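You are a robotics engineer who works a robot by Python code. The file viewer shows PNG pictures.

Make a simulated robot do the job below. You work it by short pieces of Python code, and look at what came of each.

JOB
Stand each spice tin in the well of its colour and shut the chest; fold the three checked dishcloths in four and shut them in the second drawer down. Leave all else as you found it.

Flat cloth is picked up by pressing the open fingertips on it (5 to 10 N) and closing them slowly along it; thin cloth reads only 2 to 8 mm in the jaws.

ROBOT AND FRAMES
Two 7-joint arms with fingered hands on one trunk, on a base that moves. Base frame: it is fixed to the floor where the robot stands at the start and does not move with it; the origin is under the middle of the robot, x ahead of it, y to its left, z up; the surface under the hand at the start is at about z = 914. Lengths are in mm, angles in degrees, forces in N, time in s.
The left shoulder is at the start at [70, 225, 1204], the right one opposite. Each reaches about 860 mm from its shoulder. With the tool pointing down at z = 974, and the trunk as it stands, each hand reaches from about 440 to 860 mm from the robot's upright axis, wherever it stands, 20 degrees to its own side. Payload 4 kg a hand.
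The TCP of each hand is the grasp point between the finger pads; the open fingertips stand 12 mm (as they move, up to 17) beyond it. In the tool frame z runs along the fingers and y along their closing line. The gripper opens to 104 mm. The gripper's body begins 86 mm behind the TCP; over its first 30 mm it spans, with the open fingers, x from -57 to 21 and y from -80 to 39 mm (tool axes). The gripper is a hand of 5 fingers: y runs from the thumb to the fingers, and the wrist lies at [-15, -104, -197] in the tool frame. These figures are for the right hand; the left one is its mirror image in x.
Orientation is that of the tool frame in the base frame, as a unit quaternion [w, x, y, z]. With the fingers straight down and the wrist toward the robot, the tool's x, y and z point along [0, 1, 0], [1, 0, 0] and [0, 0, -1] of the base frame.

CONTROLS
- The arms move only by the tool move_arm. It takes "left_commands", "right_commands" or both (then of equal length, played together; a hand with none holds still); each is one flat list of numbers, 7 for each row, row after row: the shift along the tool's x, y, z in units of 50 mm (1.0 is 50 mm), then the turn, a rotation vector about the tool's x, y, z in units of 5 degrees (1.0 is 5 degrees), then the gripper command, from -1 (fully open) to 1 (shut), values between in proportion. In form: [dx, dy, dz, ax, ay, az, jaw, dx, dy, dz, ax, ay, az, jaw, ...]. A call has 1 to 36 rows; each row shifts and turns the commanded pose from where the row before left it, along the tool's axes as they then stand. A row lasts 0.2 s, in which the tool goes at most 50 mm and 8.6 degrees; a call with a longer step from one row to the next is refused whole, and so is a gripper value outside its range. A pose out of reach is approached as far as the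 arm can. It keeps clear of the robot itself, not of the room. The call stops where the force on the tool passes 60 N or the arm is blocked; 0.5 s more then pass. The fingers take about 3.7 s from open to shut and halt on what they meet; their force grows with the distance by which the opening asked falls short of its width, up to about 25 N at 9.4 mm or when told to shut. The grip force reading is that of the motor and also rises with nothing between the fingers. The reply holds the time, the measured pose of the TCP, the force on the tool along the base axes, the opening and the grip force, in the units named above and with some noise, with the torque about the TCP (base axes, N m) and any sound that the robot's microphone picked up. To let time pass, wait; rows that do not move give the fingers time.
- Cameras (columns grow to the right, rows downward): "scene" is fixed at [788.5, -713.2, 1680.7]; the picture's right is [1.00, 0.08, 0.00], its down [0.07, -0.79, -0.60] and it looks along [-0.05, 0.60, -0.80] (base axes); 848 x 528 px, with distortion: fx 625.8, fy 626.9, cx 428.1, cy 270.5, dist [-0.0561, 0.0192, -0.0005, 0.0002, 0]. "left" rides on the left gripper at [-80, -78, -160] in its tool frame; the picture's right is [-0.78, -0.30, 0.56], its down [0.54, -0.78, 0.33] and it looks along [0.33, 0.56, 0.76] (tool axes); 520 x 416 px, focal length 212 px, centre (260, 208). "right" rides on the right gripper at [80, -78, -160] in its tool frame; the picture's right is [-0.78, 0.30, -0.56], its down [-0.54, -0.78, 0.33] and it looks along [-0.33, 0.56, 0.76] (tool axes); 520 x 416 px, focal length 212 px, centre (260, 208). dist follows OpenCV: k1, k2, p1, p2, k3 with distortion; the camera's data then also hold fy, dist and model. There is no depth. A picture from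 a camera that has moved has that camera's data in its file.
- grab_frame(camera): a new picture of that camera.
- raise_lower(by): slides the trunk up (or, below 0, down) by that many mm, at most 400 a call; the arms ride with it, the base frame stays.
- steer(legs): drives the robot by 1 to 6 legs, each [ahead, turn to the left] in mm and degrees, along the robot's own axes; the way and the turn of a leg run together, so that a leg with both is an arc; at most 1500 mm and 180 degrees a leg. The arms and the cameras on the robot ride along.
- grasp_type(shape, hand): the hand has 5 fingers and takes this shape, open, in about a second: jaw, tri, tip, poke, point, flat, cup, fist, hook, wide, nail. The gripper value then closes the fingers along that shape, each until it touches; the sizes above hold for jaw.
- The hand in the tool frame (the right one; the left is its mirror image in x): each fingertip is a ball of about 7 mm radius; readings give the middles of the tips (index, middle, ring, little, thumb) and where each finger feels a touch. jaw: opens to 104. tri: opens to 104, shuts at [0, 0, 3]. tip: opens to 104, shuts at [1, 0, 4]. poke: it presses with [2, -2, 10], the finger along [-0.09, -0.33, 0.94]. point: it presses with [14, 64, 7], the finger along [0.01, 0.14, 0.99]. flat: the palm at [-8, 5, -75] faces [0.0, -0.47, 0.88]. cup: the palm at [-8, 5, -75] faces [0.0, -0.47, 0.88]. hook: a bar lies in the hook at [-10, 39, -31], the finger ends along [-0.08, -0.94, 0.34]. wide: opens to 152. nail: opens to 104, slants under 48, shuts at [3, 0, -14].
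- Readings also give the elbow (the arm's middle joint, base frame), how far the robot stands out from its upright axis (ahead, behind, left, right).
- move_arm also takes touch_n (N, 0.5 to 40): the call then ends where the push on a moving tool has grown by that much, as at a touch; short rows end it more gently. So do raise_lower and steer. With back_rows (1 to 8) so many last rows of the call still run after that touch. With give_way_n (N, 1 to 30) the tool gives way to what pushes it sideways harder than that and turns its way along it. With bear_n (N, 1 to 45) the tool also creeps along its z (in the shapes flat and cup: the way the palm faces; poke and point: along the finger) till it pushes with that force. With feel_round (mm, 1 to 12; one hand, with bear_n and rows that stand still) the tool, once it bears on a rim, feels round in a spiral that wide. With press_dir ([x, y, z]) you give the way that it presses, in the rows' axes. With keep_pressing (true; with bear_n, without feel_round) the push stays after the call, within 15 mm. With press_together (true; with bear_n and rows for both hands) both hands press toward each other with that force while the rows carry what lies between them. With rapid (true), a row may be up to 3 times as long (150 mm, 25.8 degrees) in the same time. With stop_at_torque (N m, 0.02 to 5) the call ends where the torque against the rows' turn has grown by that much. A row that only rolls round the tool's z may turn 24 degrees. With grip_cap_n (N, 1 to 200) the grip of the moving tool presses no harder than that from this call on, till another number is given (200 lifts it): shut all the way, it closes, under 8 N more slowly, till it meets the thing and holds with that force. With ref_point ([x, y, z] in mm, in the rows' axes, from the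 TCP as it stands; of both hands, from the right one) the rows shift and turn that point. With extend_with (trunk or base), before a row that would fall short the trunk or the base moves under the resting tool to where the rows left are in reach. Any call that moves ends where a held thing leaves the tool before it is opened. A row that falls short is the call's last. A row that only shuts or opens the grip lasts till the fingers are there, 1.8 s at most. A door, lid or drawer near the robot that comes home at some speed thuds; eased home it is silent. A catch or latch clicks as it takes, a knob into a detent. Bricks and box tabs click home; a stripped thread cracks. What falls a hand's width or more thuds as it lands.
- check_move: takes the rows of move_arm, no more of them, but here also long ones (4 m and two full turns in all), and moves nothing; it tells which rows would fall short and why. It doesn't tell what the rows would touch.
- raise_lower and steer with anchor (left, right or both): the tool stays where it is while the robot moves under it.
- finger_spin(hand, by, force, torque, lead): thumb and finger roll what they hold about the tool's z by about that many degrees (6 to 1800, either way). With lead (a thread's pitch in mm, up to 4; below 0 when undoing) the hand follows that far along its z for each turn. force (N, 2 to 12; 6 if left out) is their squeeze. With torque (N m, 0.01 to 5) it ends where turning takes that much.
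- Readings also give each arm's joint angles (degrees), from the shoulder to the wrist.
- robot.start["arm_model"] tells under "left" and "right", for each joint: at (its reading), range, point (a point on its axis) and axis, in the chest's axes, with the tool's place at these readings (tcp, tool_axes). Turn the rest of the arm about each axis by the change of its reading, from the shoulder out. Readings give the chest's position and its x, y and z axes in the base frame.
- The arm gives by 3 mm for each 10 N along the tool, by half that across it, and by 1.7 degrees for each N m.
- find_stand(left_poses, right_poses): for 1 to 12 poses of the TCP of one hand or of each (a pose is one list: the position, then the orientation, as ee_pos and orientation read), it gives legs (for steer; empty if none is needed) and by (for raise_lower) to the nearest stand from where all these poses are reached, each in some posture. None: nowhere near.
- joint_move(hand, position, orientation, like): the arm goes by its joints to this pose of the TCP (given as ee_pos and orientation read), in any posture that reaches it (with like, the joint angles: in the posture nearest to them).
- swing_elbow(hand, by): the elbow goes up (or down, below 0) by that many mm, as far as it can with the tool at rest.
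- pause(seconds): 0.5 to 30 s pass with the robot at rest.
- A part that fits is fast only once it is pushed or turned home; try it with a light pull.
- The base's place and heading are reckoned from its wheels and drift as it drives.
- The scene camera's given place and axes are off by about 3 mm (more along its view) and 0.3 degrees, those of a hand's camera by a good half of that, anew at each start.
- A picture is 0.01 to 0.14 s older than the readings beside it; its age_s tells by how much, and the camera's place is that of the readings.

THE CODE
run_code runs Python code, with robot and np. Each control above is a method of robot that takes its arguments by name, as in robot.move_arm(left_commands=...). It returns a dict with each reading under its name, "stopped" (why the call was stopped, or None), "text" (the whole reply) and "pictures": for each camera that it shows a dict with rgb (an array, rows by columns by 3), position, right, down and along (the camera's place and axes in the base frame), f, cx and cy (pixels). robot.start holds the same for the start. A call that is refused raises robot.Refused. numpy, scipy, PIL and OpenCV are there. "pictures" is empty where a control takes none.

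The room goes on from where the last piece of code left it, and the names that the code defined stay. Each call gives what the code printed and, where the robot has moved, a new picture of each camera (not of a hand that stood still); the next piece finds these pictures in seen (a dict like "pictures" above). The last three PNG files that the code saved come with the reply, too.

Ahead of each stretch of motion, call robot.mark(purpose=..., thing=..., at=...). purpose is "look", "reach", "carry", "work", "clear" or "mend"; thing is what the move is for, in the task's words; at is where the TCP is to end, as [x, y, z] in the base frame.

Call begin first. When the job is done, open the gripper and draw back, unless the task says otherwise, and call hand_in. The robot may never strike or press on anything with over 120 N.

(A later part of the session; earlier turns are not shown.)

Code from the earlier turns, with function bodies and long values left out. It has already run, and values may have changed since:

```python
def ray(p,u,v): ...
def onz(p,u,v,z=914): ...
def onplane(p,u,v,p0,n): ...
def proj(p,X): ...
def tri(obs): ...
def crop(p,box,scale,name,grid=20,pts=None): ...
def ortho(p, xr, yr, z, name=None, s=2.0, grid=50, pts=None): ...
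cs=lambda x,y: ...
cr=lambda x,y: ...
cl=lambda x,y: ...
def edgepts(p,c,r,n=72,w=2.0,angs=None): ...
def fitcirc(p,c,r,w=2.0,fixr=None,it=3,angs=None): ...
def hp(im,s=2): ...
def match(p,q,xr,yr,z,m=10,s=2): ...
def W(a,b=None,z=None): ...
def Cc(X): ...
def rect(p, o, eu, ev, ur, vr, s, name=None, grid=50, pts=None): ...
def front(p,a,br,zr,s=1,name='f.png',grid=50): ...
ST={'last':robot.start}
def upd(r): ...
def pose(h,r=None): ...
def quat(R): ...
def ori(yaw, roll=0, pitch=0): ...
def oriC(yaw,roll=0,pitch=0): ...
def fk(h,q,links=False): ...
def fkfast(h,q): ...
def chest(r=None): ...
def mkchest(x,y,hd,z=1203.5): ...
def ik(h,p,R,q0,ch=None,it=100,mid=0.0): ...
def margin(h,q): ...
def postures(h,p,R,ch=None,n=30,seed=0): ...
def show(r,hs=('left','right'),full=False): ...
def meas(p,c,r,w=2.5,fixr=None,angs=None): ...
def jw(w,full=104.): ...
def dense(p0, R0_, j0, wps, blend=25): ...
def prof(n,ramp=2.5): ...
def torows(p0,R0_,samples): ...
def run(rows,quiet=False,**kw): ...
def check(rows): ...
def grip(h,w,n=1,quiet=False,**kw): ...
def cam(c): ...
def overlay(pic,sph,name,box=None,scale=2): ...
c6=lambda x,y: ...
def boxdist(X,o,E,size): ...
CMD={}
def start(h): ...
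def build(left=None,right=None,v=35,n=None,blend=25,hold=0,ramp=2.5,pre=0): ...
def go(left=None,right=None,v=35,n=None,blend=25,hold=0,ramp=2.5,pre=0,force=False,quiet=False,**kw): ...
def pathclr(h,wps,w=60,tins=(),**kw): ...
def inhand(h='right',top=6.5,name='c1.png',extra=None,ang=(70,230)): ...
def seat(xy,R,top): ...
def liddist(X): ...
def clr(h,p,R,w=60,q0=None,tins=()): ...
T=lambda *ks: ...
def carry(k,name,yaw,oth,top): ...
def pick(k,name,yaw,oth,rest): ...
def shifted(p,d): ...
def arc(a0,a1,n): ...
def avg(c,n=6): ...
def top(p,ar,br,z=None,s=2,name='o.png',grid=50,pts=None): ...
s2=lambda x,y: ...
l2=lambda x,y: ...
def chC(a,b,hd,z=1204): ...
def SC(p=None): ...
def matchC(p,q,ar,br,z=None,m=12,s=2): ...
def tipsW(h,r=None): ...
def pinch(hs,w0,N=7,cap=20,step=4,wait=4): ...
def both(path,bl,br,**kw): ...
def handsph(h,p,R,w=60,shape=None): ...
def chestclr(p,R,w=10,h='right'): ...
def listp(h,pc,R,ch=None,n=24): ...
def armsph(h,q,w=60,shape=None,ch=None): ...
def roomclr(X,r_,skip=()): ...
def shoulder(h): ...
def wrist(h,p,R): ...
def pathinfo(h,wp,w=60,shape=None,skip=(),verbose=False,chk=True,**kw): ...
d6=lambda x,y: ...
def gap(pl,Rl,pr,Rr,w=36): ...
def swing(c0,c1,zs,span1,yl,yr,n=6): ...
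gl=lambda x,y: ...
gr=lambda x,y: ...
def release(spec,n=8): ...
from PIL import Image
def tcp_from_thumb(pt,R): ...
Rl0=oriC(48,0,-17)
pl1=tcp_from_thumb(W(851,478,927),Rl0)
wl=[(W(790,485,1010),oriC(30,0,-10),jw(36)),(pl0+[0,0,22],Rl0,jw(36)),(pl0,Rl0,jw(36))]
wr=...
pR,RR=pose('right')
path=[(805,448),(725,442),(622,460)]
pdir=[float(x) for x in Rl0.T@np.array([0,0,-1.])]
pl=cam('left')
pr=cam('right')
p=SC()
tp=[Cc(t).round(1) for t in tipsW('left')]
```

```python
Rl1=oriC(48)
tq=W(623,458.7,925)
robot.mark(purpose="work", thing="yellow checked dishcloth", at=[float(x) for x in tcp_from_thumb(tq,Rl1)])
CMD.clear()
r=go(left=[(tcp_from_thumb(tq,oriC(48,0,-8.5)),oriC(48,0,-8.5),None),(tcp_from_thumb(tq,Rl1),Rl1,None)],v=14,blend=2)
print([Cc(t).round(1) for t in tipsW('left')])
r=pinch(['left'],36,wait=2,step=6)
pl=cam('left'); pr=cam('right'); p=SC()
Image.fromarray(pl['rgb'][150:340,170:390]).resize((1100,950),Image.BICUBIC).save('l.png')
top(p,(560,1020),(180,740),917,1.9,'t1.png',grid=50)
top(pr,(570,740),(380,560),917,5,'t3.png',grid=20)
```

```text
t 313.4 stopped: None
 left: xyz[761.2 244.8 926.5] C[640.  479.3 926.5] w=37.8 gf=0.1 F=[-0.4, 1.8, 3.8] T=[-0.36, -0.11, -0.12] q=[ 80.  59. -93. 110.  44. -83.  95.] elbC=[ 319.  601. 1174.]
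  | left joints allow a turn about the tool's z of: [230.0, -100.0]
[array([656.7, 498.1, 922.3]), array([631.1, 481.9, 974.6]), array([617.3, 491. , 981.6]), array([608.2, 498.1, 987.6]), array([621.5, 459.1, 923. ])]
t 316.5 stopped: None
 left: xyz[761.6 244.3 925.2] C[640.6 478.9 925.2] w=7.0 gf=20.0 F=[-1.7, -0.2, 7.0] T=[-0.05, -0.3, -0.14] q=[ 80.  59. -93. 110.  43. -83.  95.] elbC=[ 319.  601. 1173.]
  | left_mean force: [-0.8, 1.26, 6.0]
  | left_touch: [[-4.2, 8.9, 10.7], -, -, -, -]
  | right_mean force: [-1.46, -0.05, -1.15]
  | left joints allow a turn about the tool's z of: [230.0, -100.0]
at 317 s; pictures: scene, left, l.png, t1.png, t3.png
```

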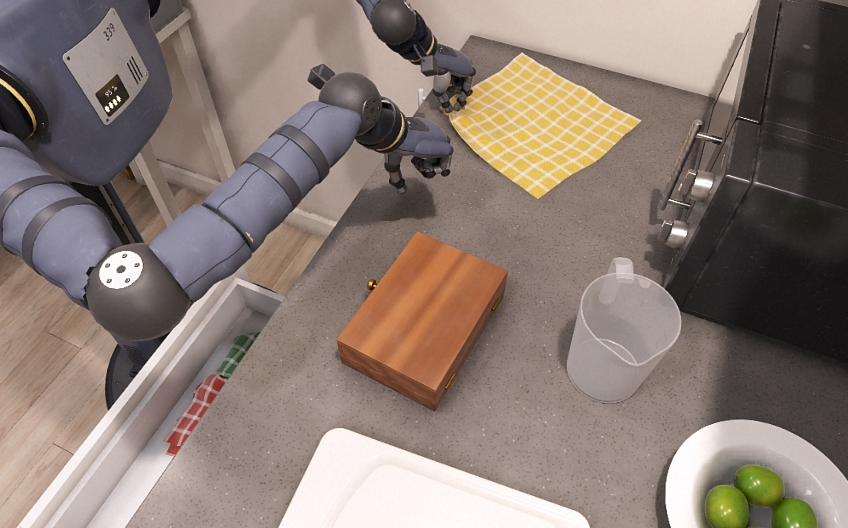

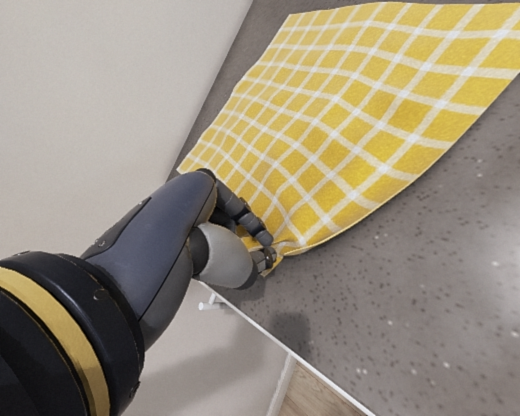

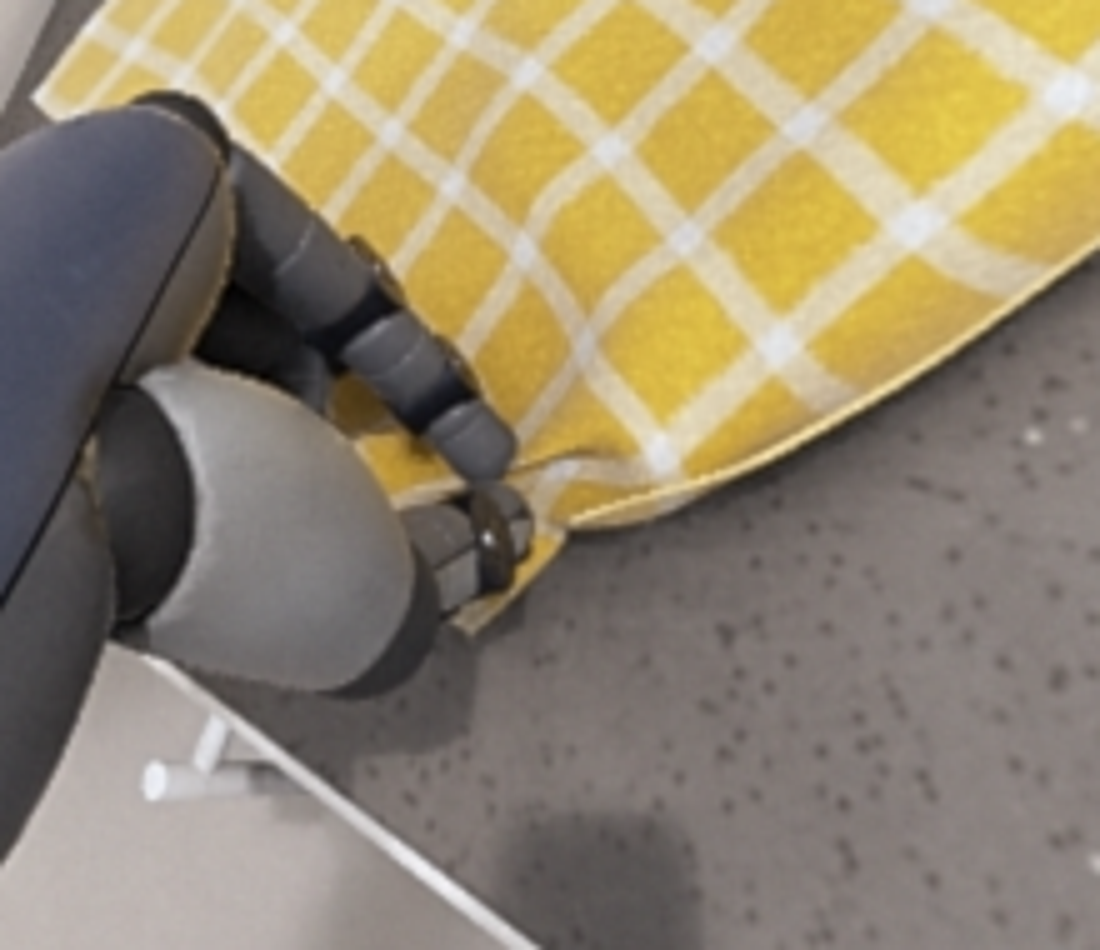

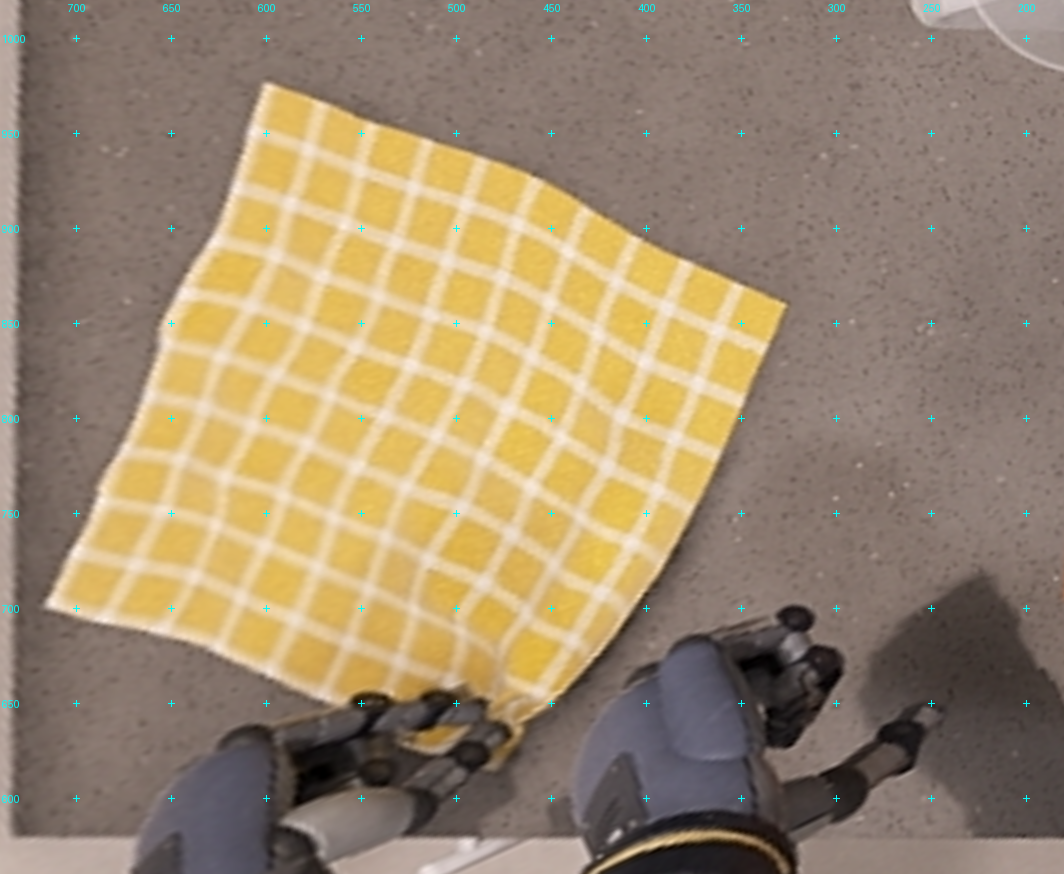

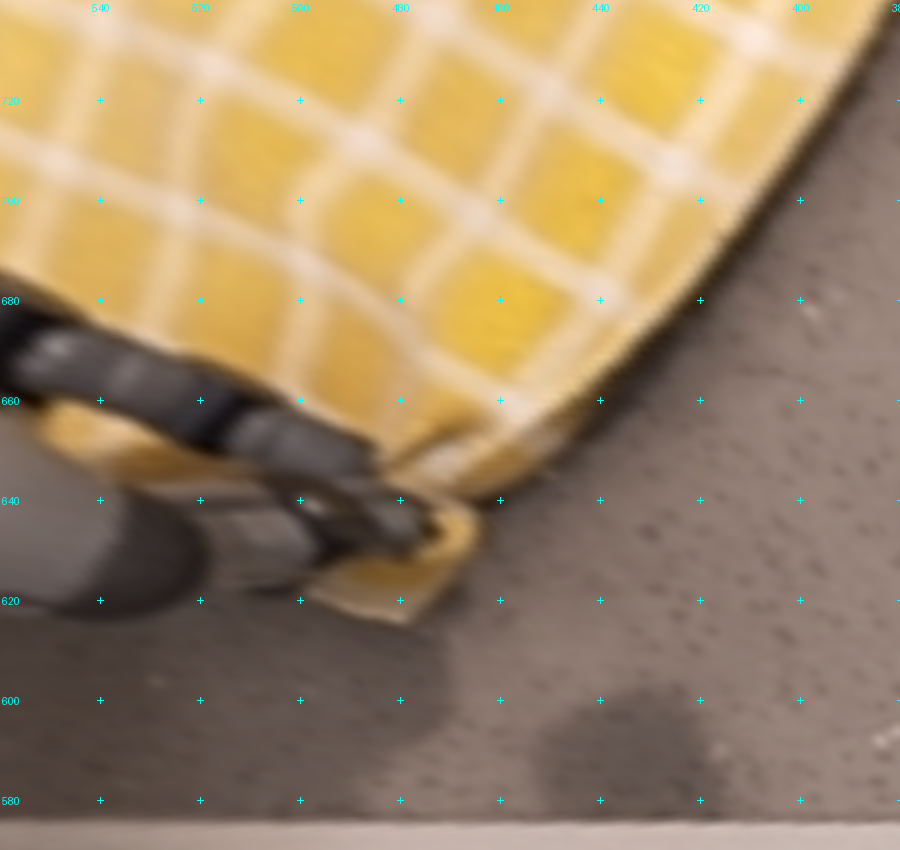

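```python
wl=[(W(634,478,940),None,None),(W(540,464,942),oriC(42),None)]
wr=[(W(735,280,1000),oriC(72),jw(36)),(W(752,328,965),oriC(75),jw(36))]
rows,sam=build(wl,wr,v=22,blend=12)
print([round(gap(a[0],a[1],b[0],b[1])) for a,b in zip(sam['left'],sam['right'])], check(rows))
print(pathinfo('left',wl,w=7,shape='tip',v=22,blend=12)); print(pathinfo('right',wr,w=36,shape='tip',v=22,blend=12))
```

```text
[115, 111, 105, 107, 112, 101, 94, 92, 95, 97] True
(8, 296, 396, {'counter': 5, 'cab': 20, 'fridge': 58, 'handles': 492, 'front2': 411, 'bar2': 609, 'sideL': 420, 'sideR': 855, 'inner': 446, 'chest': 248}, True)
(10, 467, 602, {'counter': 39, 'cab': 54, 'fridge': 139, 'handles': 275, 'front2': 384, 'bar2': 460, 'sideL': 315, 'sideR': 474, 'inner': 414, 'chest': 60}, True)
at 317 s; pictures: scene
```

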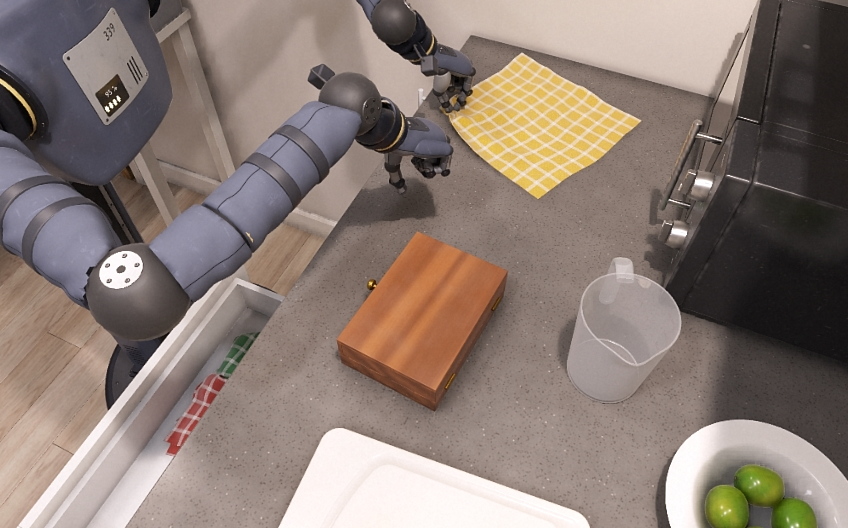

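```python
q=np.array(ST['last']['left_joint angles']); q2,err,pts=ik('left',wl[-1][0],wl[-1][1],q,it=40,mid=1.0); print(Cc(pts[3]).round(),q2.round())
assert Cc(pts[3])[1]<655
robot.mark(purpose="reach", thing="yellow checked dishcloth", at=[float(x) for x in W(752,328,931)])
r=go(left=wl,right=wr,v=22,blend=12)
pl=cam('left'); pr=cam('right'); p=SC()
print([Cc(t).round(1) for t in tipsW('right')])
top(p,(520,960),(200,740),917,1.9,'t1.png',grid=50)
top(pr,(680,830),(250,420),917,6,'t3.png',grid=20)
top(pl,(680,830),(250,420),917,6,'t2.png',grid=20)
```

```text
[ 238.  626. 1180.] [ 75.  74. -89. 132.  41. -85.  95.]
t 319.1 stopped: None
 left: xyz[660.7 263.9 937.4] C[538.8 464.6 937.4] w=4.2 gf=19.8 F=[-2.7, 0.1, 0.6] T=[0.0, -0.36, -0.14] q=[ 78.  73. -92. 132.  41. -85.  96.] elbC=[ 240.  627. 1181.]
 right: xyz[818.   66.2 963.9] C[751.9 328.9 963.9] w=34.0 gf=0.1 F=[-1.5, 0.3, -1.4] T=[0.18, -0.23, -0.17] q=[ 82.  -4. -84.  48.  90. -54. -16.] elbC=[ 576.  -40. 1165.]
  | left joints allow a turn about the tool's z of: [250.0, -80.0]
  | right joints allow a turn about the tool's z of: [80.0, -20.0]
[array([758.4, 352.9, 959.6]), array([ 759. ,  323.4, 1010.8]), array([ 774.2,  315.7, 1019.2]), array([ 784.4,  312.2, 1025.2]), array([745. , 303.5, 960.4])]
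at 319 s; pictures: scene, right, left, t1.png, t3.png, t2.png
```

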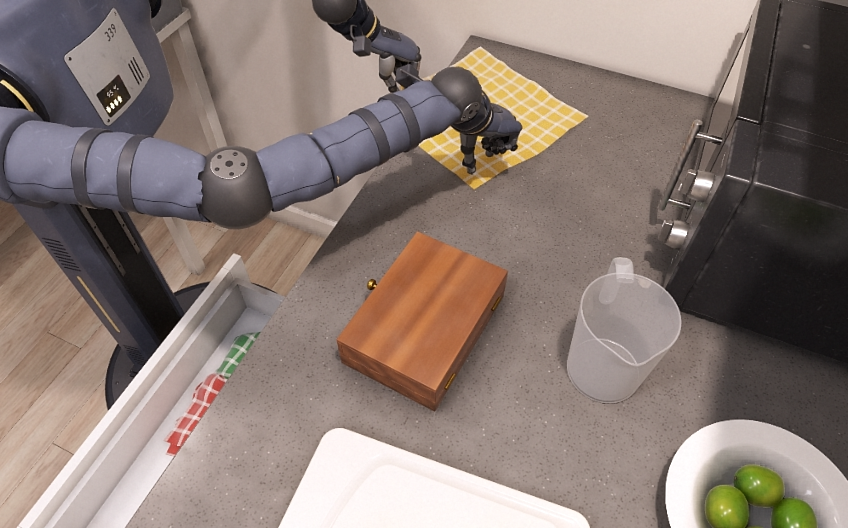

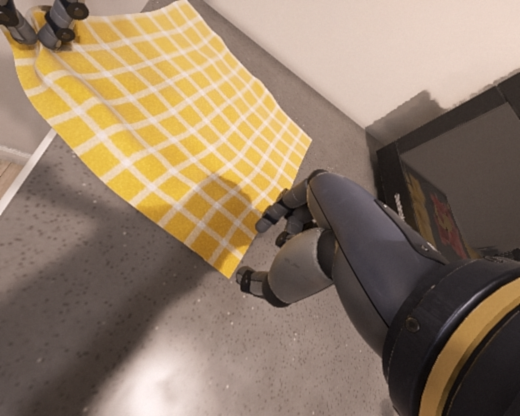

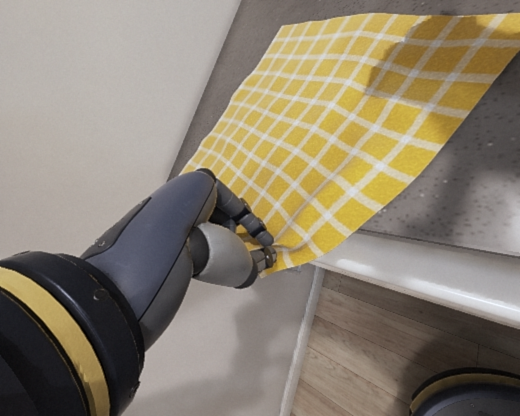

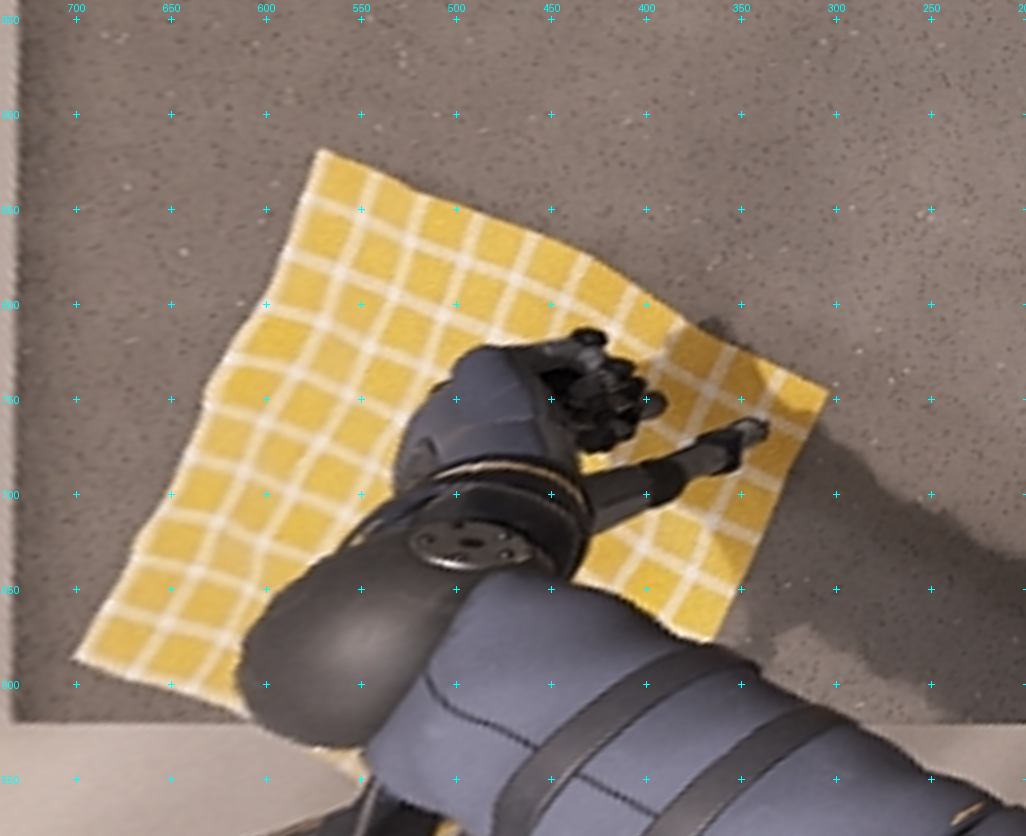

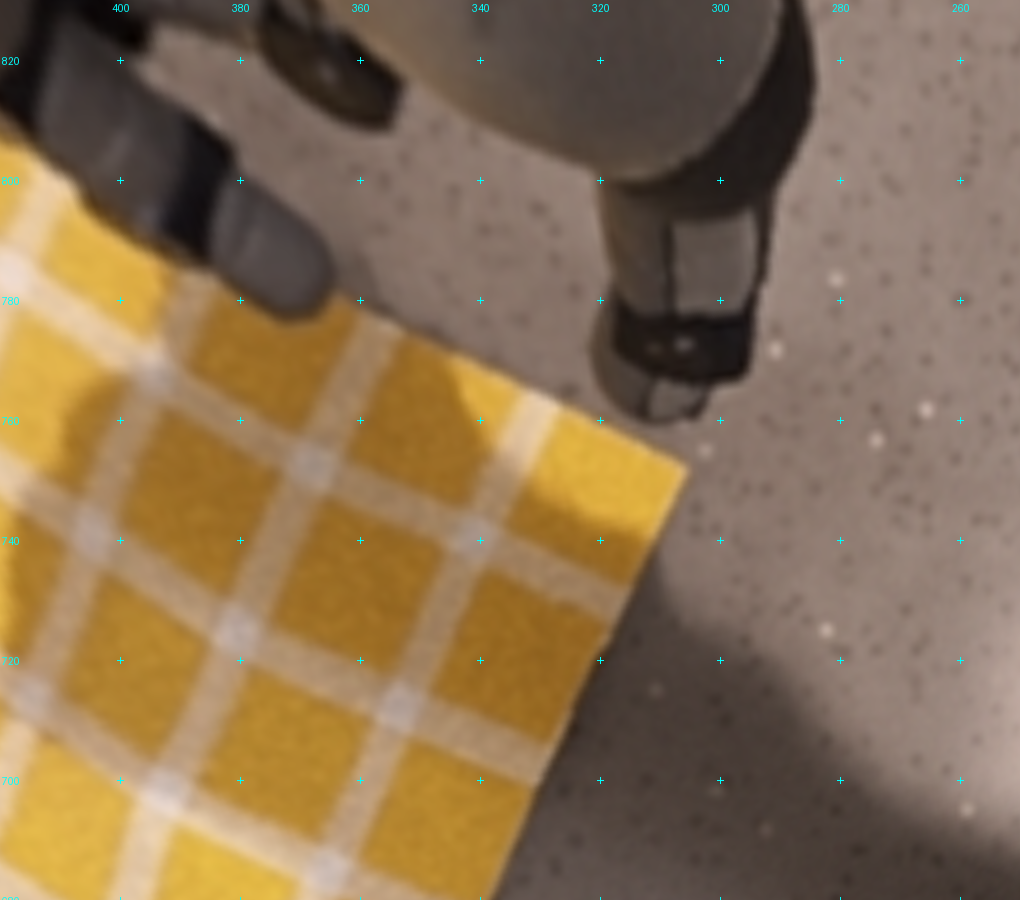

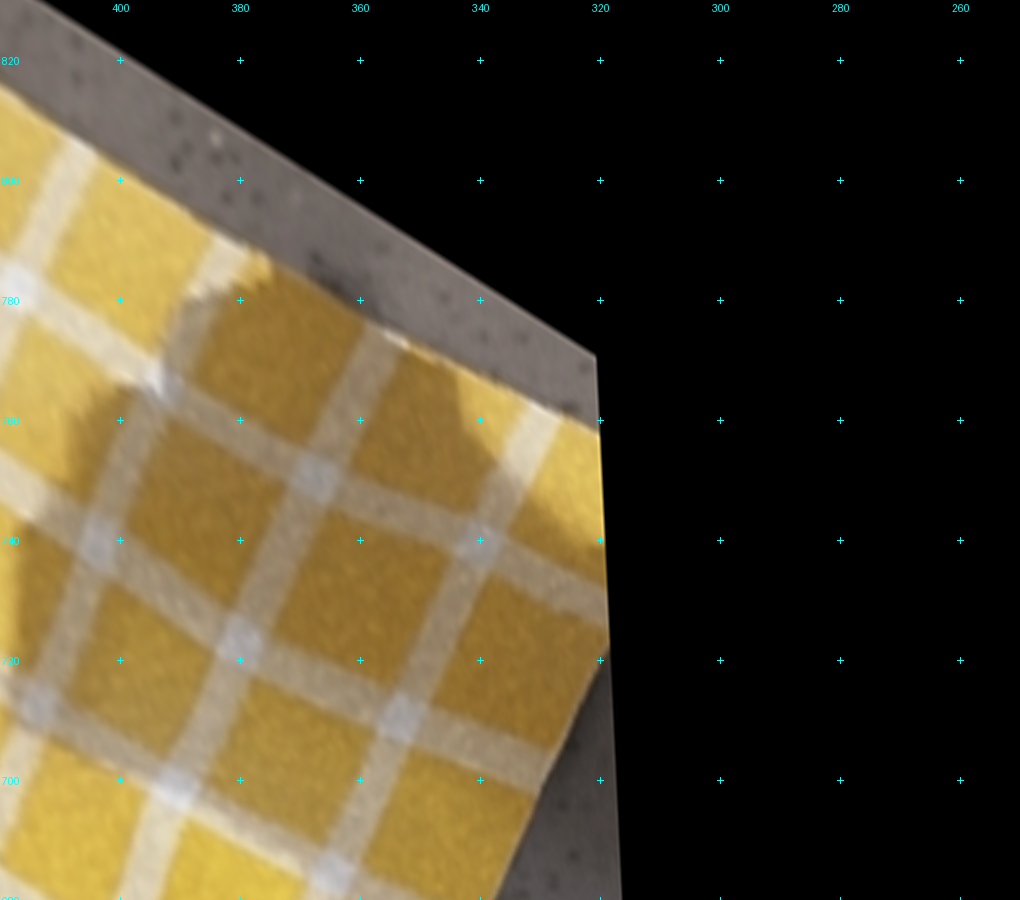

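```python
Rr1=oriC(79)
THr=np.array([0,-26.3,3.5])
tg=W(744.3,320,927.5)-Rr1@THr; print(Cc(tg))
r=go(right=[(tg+[0,0,12],Rr1,None),(tg,Rr1,None)],v=14,blend=8,quiet=True)
print([Cc(t).round(1) for t in tipsW('right')])
robot.mark(purpose="work", thing="yellow checked dishcloth", at=[float(x) for x in tg-[0,0,5]])
r=pinch(['right'],36,wait=3,step=6)
pl=cam('left'); pr=cam('right'); p=SC()
Image.fromarray(pr['rgb'][150:340,130:350]).resize((1100,950),Image.BICUBIC).save('r.png')
Image.fromarray(pl['rgb'][150:340,170:390]).resize((1100,950),Image.BICUBIC).save('l.png')
print(ST['last']['left_grip_width'])
```

```text
[749.3 345.8 931. ]
[array([754.6, 370.6, 926.8]), array([757.3, 341. , 977.8]), array([772.9, 334.4, 986.3]), array([783.4, 331.7, 992.3]), array([745.1, 320.3, 927.2])]
t 323.8 stopped: None
 right: xyz[820.8  84.1 925. ] C[748.7 346.7 925. ] w=8.5 gf=19.5 F=[-2.5, 2.0, 7.5] T=[0.03, -0.19, -0.23] q=[ 78. -10. -82.  37.  91. -53. -28.] elbC=[ 560.   -9. 1143.]
  | left_mean force: [-2.52, 0.26, 0.45]
  | right_mean force: [-1.89, 0.88, 5.46]
  | right_touch: [[5.8, 7.9, 10.5], -, -, -, -]
  | right joints allow a turn about the tool's z of: [80.0, -10.0]
4.2
at 324 s; pictures: scene, right, r.png, l.png
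```

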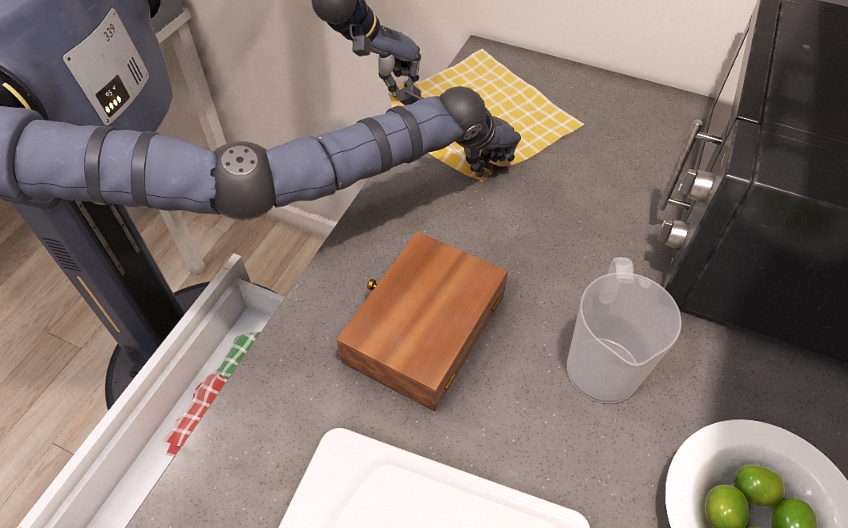

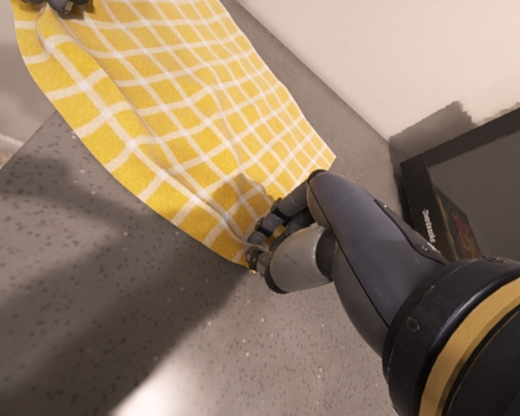

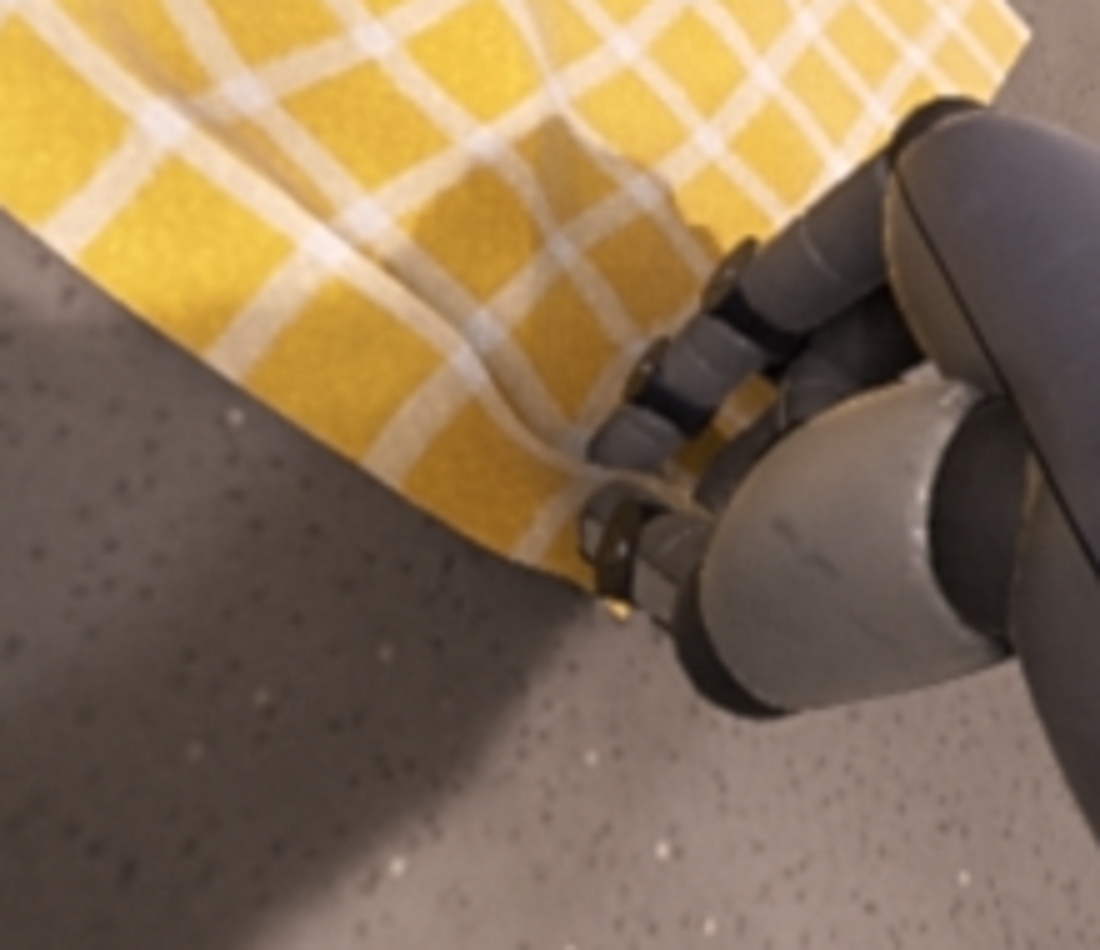

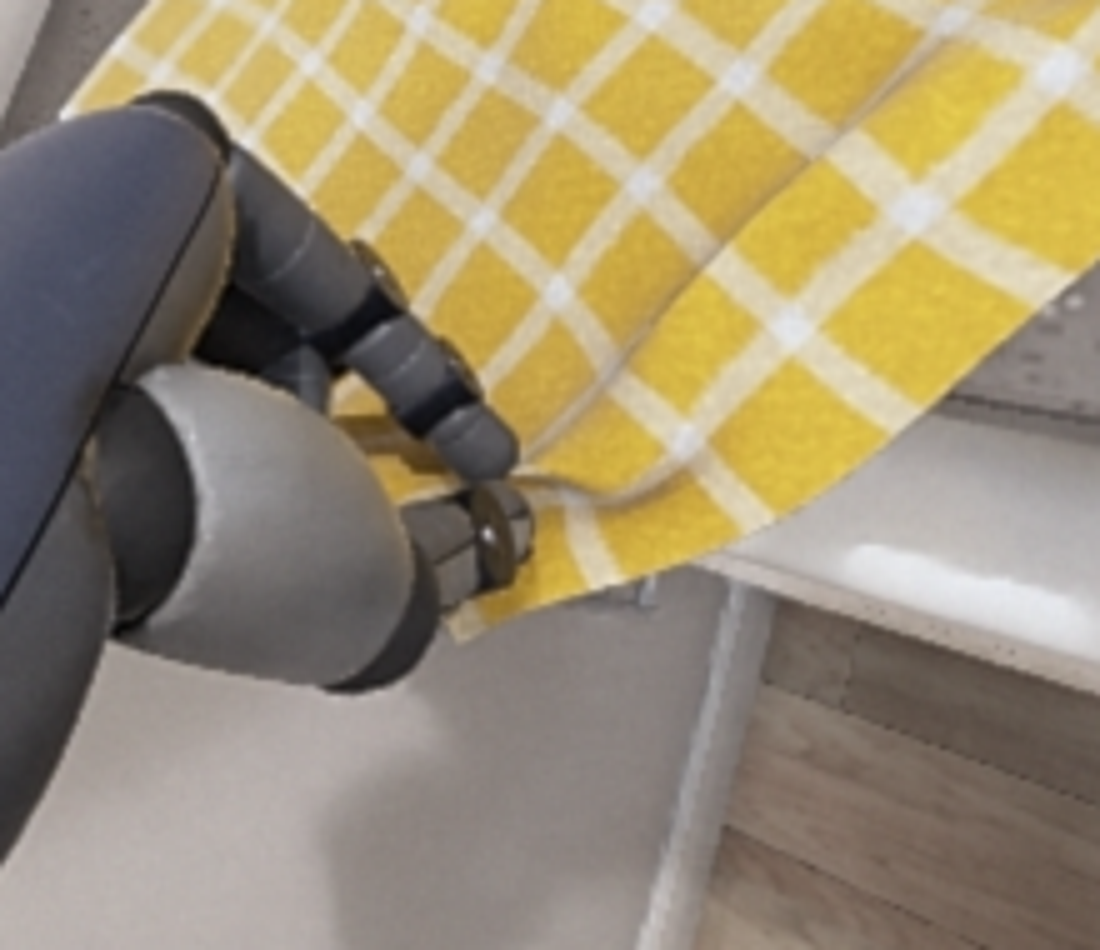

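```python
wl,wr=swing(None,(615,345),(978,1032,1087,1137,1177,1205),254,(42,-13),(79,12))
rows,sam=build(wl,wr,v=22,blend=20)
print([round(gap(a[0],a[1],b[0],b[1],6)) for a,b in zip(sam['left'],sam['right'])], check(rows))
print([round(np.linalg.norm(a[0]-b[0])) for a,b in zip(sam['left'],sam['right'])])
print(pathinfo('left',wl,w=7,shape='tip',v=22,blend=20)); print(pathinfo('right',wr,w=7,shape='tip',v=22,blend=20))
print([Cc(x[0]).round() for x in wl],[Cc(x[0]).round() for x in wr])
```

```text
[91, 91, 91, 92, 91, 91, 90, 89, 88, 88, 87, 86, 86, 85, 84, 84, 84, 83, 82, 82, 82, 82] True
[240, 241, 241, 241, 241, 242, 243, 243, 244, 245, 245, 246, 247, 248, 248, 249, 250, 251, 251, 252, 253, 254]
(18, 289, 439, {'counter': 34, 'cab': 64, 'fridge': 76, 'handles': 496, 'front2': 414, 'bar2': 608, 'sideL': 424, 'sideR': 855, 'inner': 450, 'chest': 299}, True)
(22, 455, 619, {'counter': 6, 'cab': 21, 'fridge': 120, 'handles': 277, 'front2': 380, 'bar2': 457, 'sideL': 341, 'sideR': 529, 'inner': 411, 'chest': 121}, True)
[array([538., 465., 978.]), array([ 546.,  474., 1032.]), array([ 559.,  481., 1087.]), array([ 575.,  483., 1137.]), array([ 594.,  480., 1177.]), array([ 615.,  472., 1205.])] [array([749., 347., 978.]), array([ 729.,  313., 1032.]), array([ 705.,  282., 1087.]), array([ 678.,  256., 1137.]), array([ 647.,  234., 1177.]), array([ 615.,  218., 1205.])]
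at 324 s; pictures: scene
```

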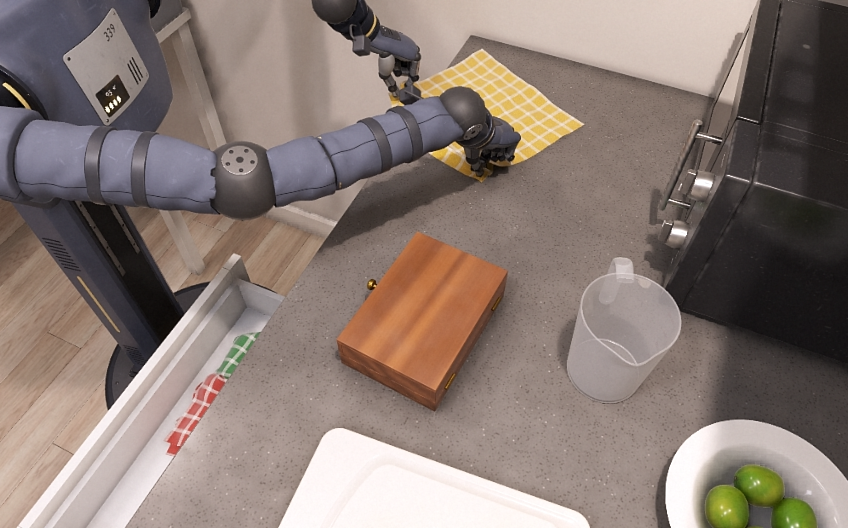

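```python
robot.mark(purpose="work", thing="yellow checked dishcloth", at=[float(x) for x in wr[-1][0]])
r=go(wl,wr,v=22,blend=20)
pl=cam('left'); pr=cam('right'); p=SC()
Image.fromarray(pr['rgb']).resize((1040,832),Image.LANCZOS).save('r.png')
Image.fromarray(pl['rgb']).resize((1040,832),Image.LANCZOS).save('l.png')
Image.fromarray(p['rgb'][0:220,300:540]).resize((1080,990),Image.LANCZOS).save('s.png')
```

```text
t 328.6 stopped: None
 left: xyz[ 736.8  247.2 1200.2] C[ 616.2  473.6 1200.2] w=4.2 gf=19.7 F=[-1.9, -1.4, -0.7] T=[-0.01, -0.28, -0.06] q=[103.  68. -72. 101.  93. -83.  13.] elbC=[ 269.  618. 1246.]
 right: xyz[ 653.9    6.2 1200.2] C[ 616.3  218.8 1200.2] w=7.8 gf=19.5 F=[-1.0, 0.6, -1.5] T=[0.25, -0.33, -0.11] q=[115.   9. -83.  97.  80. -96.  85.] elbC=[ 561. -121. 1350.]
  | left joints allow a turn about the tool's z of: [90.0, -150.0]
  | right joints allow a turn about the tool's z of: [70.0, -160.0]
at 330 s; pictures: scene, right, left, r.png, l.png, s.png
```

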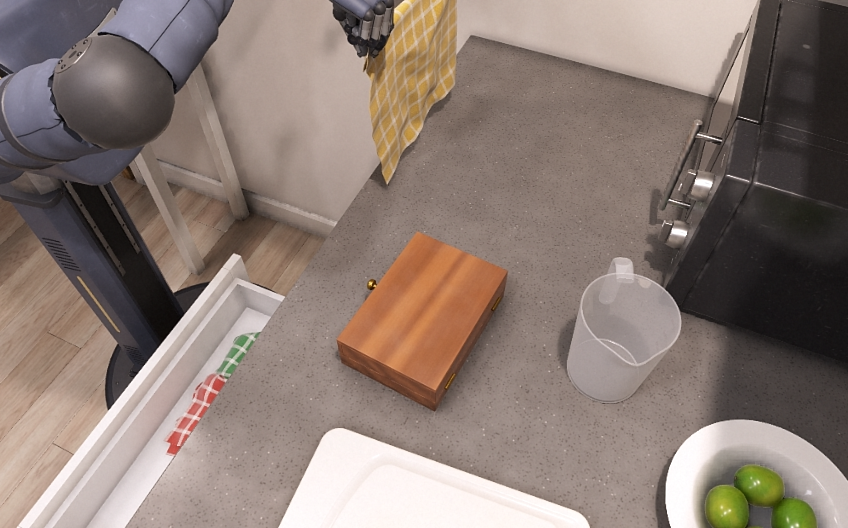

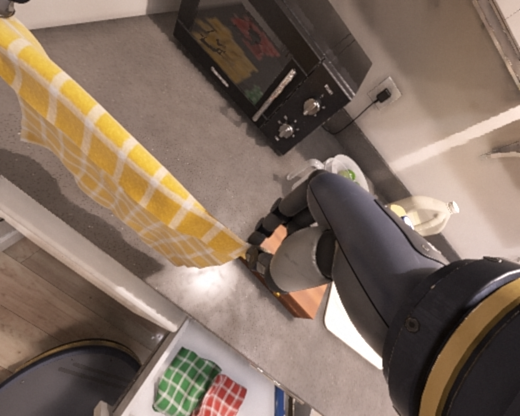

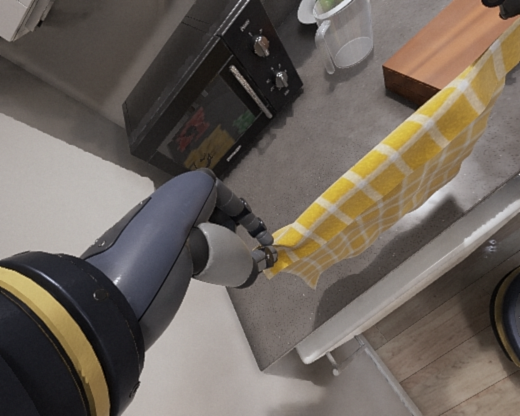

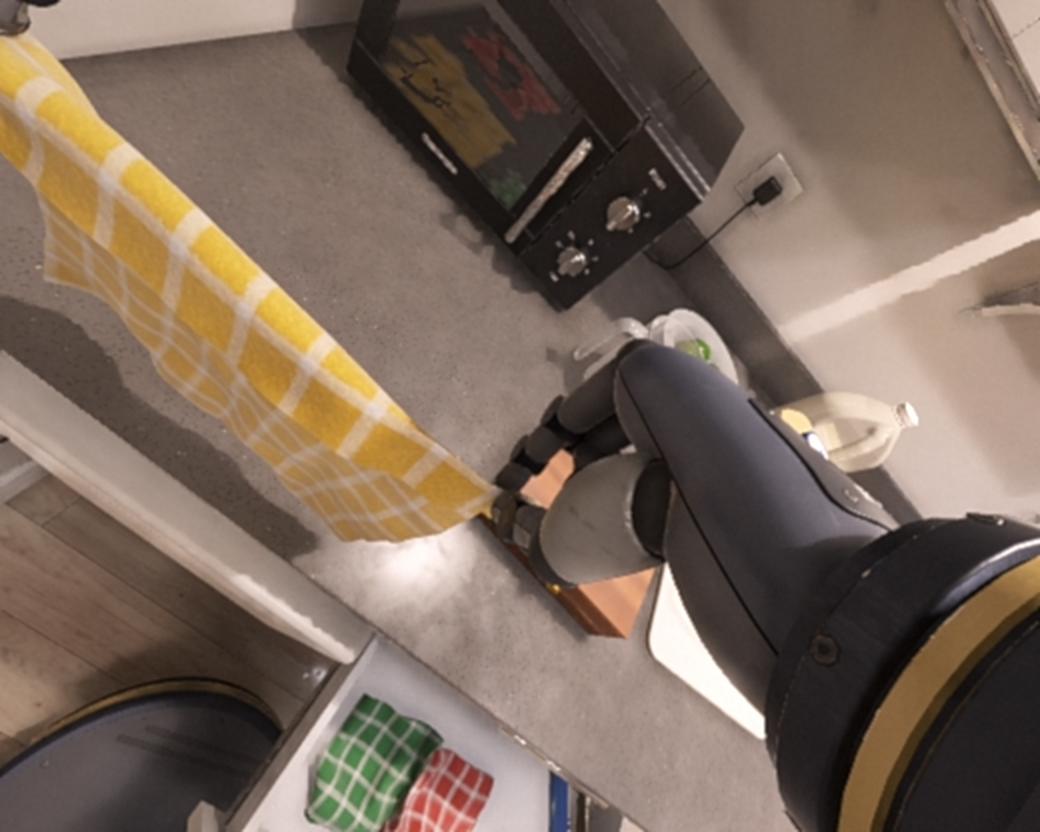

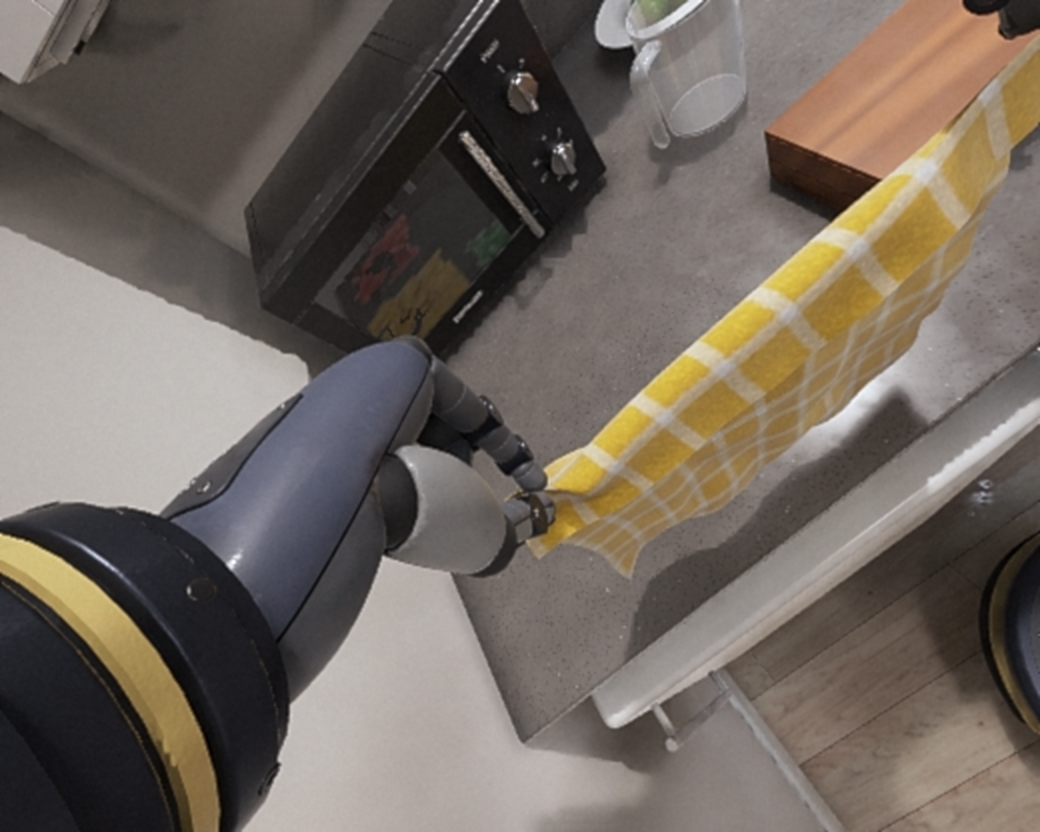

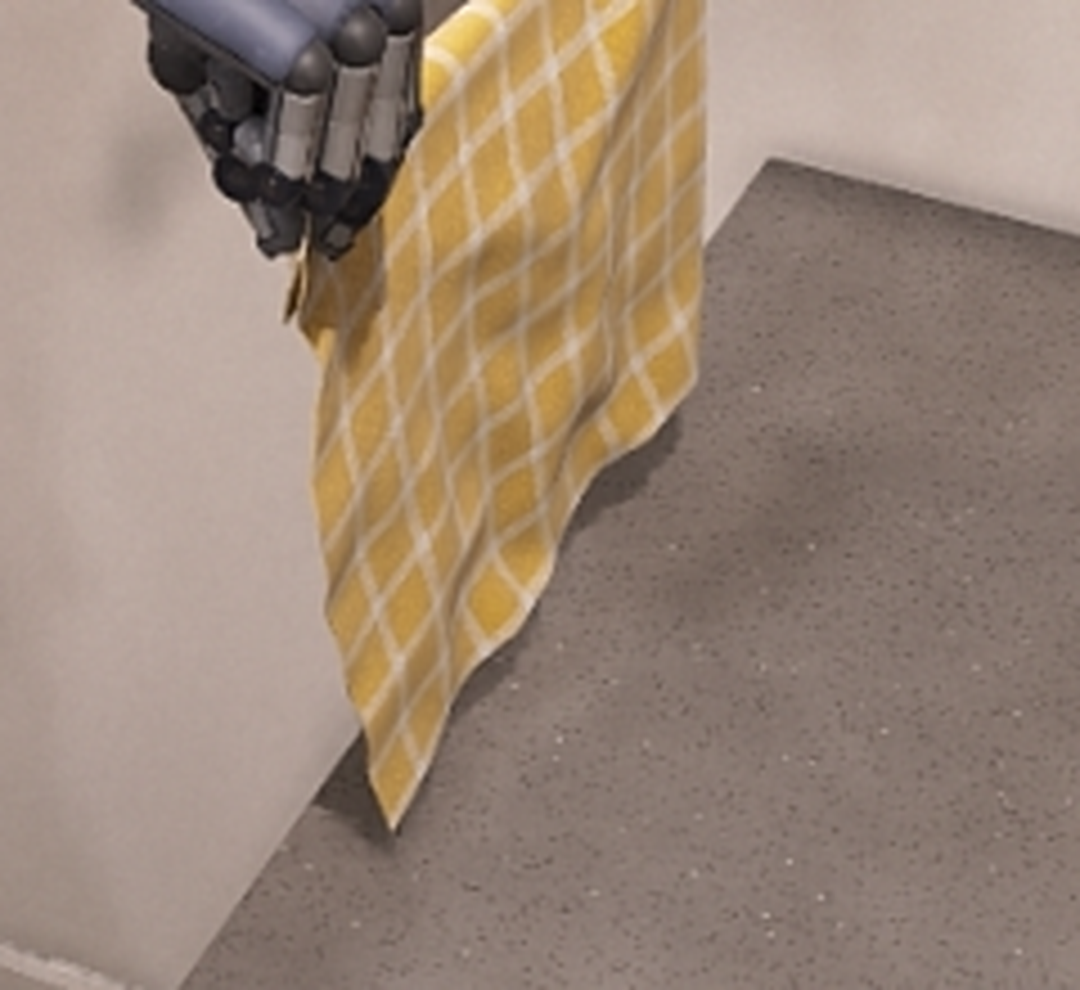

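```python
Lp={63:(617,468),93:(663,417),123:(722,368),153:(790,312),183:(857,250),213:(928,172),243:(990,100)}
Rp={243:(440,455),213:(367,418),183:(305,367),153:(245,310),123:(178,245),93:(112,178),63:(20,100)}
for u in Lp:
    X,e=tri([(pl,Lp[u][0]/2,Lp[u][1]/2),(pr,Rp[u][0]/2,Rp[u][1]/2)]); print(u,Cc(X).round(),e)
X,e=tri([(pl,631/2,578/2),(pr,45/2,278/2),(p,300+697/4.5,378/4.5)]); print('BL',Cc(X).round(),e)
X,e=tri([(pr,345/2,541/2),(p,300+392/4.5,828/4.5)]); print('BR',Cc(X).round(),e)
X,e=tri([(pl,915/2,340/2),(p,300+392/4.5,828/4.5)]); print('BR',Cc(X).round(),e)
print([Cc(t).round(1) for t in tipsW('left')][::4],[Cc(t).round(1) for t in tipsW('right')][::4])
```

```text
63 [ 601.  436. 1197.] [1.9, 1.9]
93 [ 605.  408. 1192.] [1.1, 1.1]
123 [ 603.  378. 1193.] [0.7, 0.7]
153 [ 601.  347. 1193.] [0.7, 0.7]
183 [ 600.  317. 1195.] [0.0, 0.0]
213 [ 600.  287. 1199.] [1.2, 1.2]
243 [ 609.  255. 1196.] [1.1, 1.1]
BL [626. 533. 941.] [4.0, 6.3, 2.8]
BR [620. 235. 936.] [5.9, 5.9]
BR [627. 224. 950.] [4.4, 4.4]
[array([ 622.6,  470.8, 1197.8]), array([ 609.1,  476.6, 1198.4])] [array([ 621.9,  222.6, 1196.5]), array([ 609.7,  216.6, 1199.3])]
at 330 s; pictures: none, as the robot has not moved
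```

```python
pl=cam('left'); pr=cam('right'); p=SC()
front(p,620,(150,600),(900,1230),s=2.2,name='f1.png')
Image.fromarray(pr['rgb'][100:300,0:260]).resize((1040,800),Image.LANCZOS).save('r.png')
Image.fromarray(pl['rgb'][80:310,260:520]).resize((1040,920),Image.LANCZOS).save('l.png')
```

```text
at 330 s; pictures: f1.png, r.png, l.png
```

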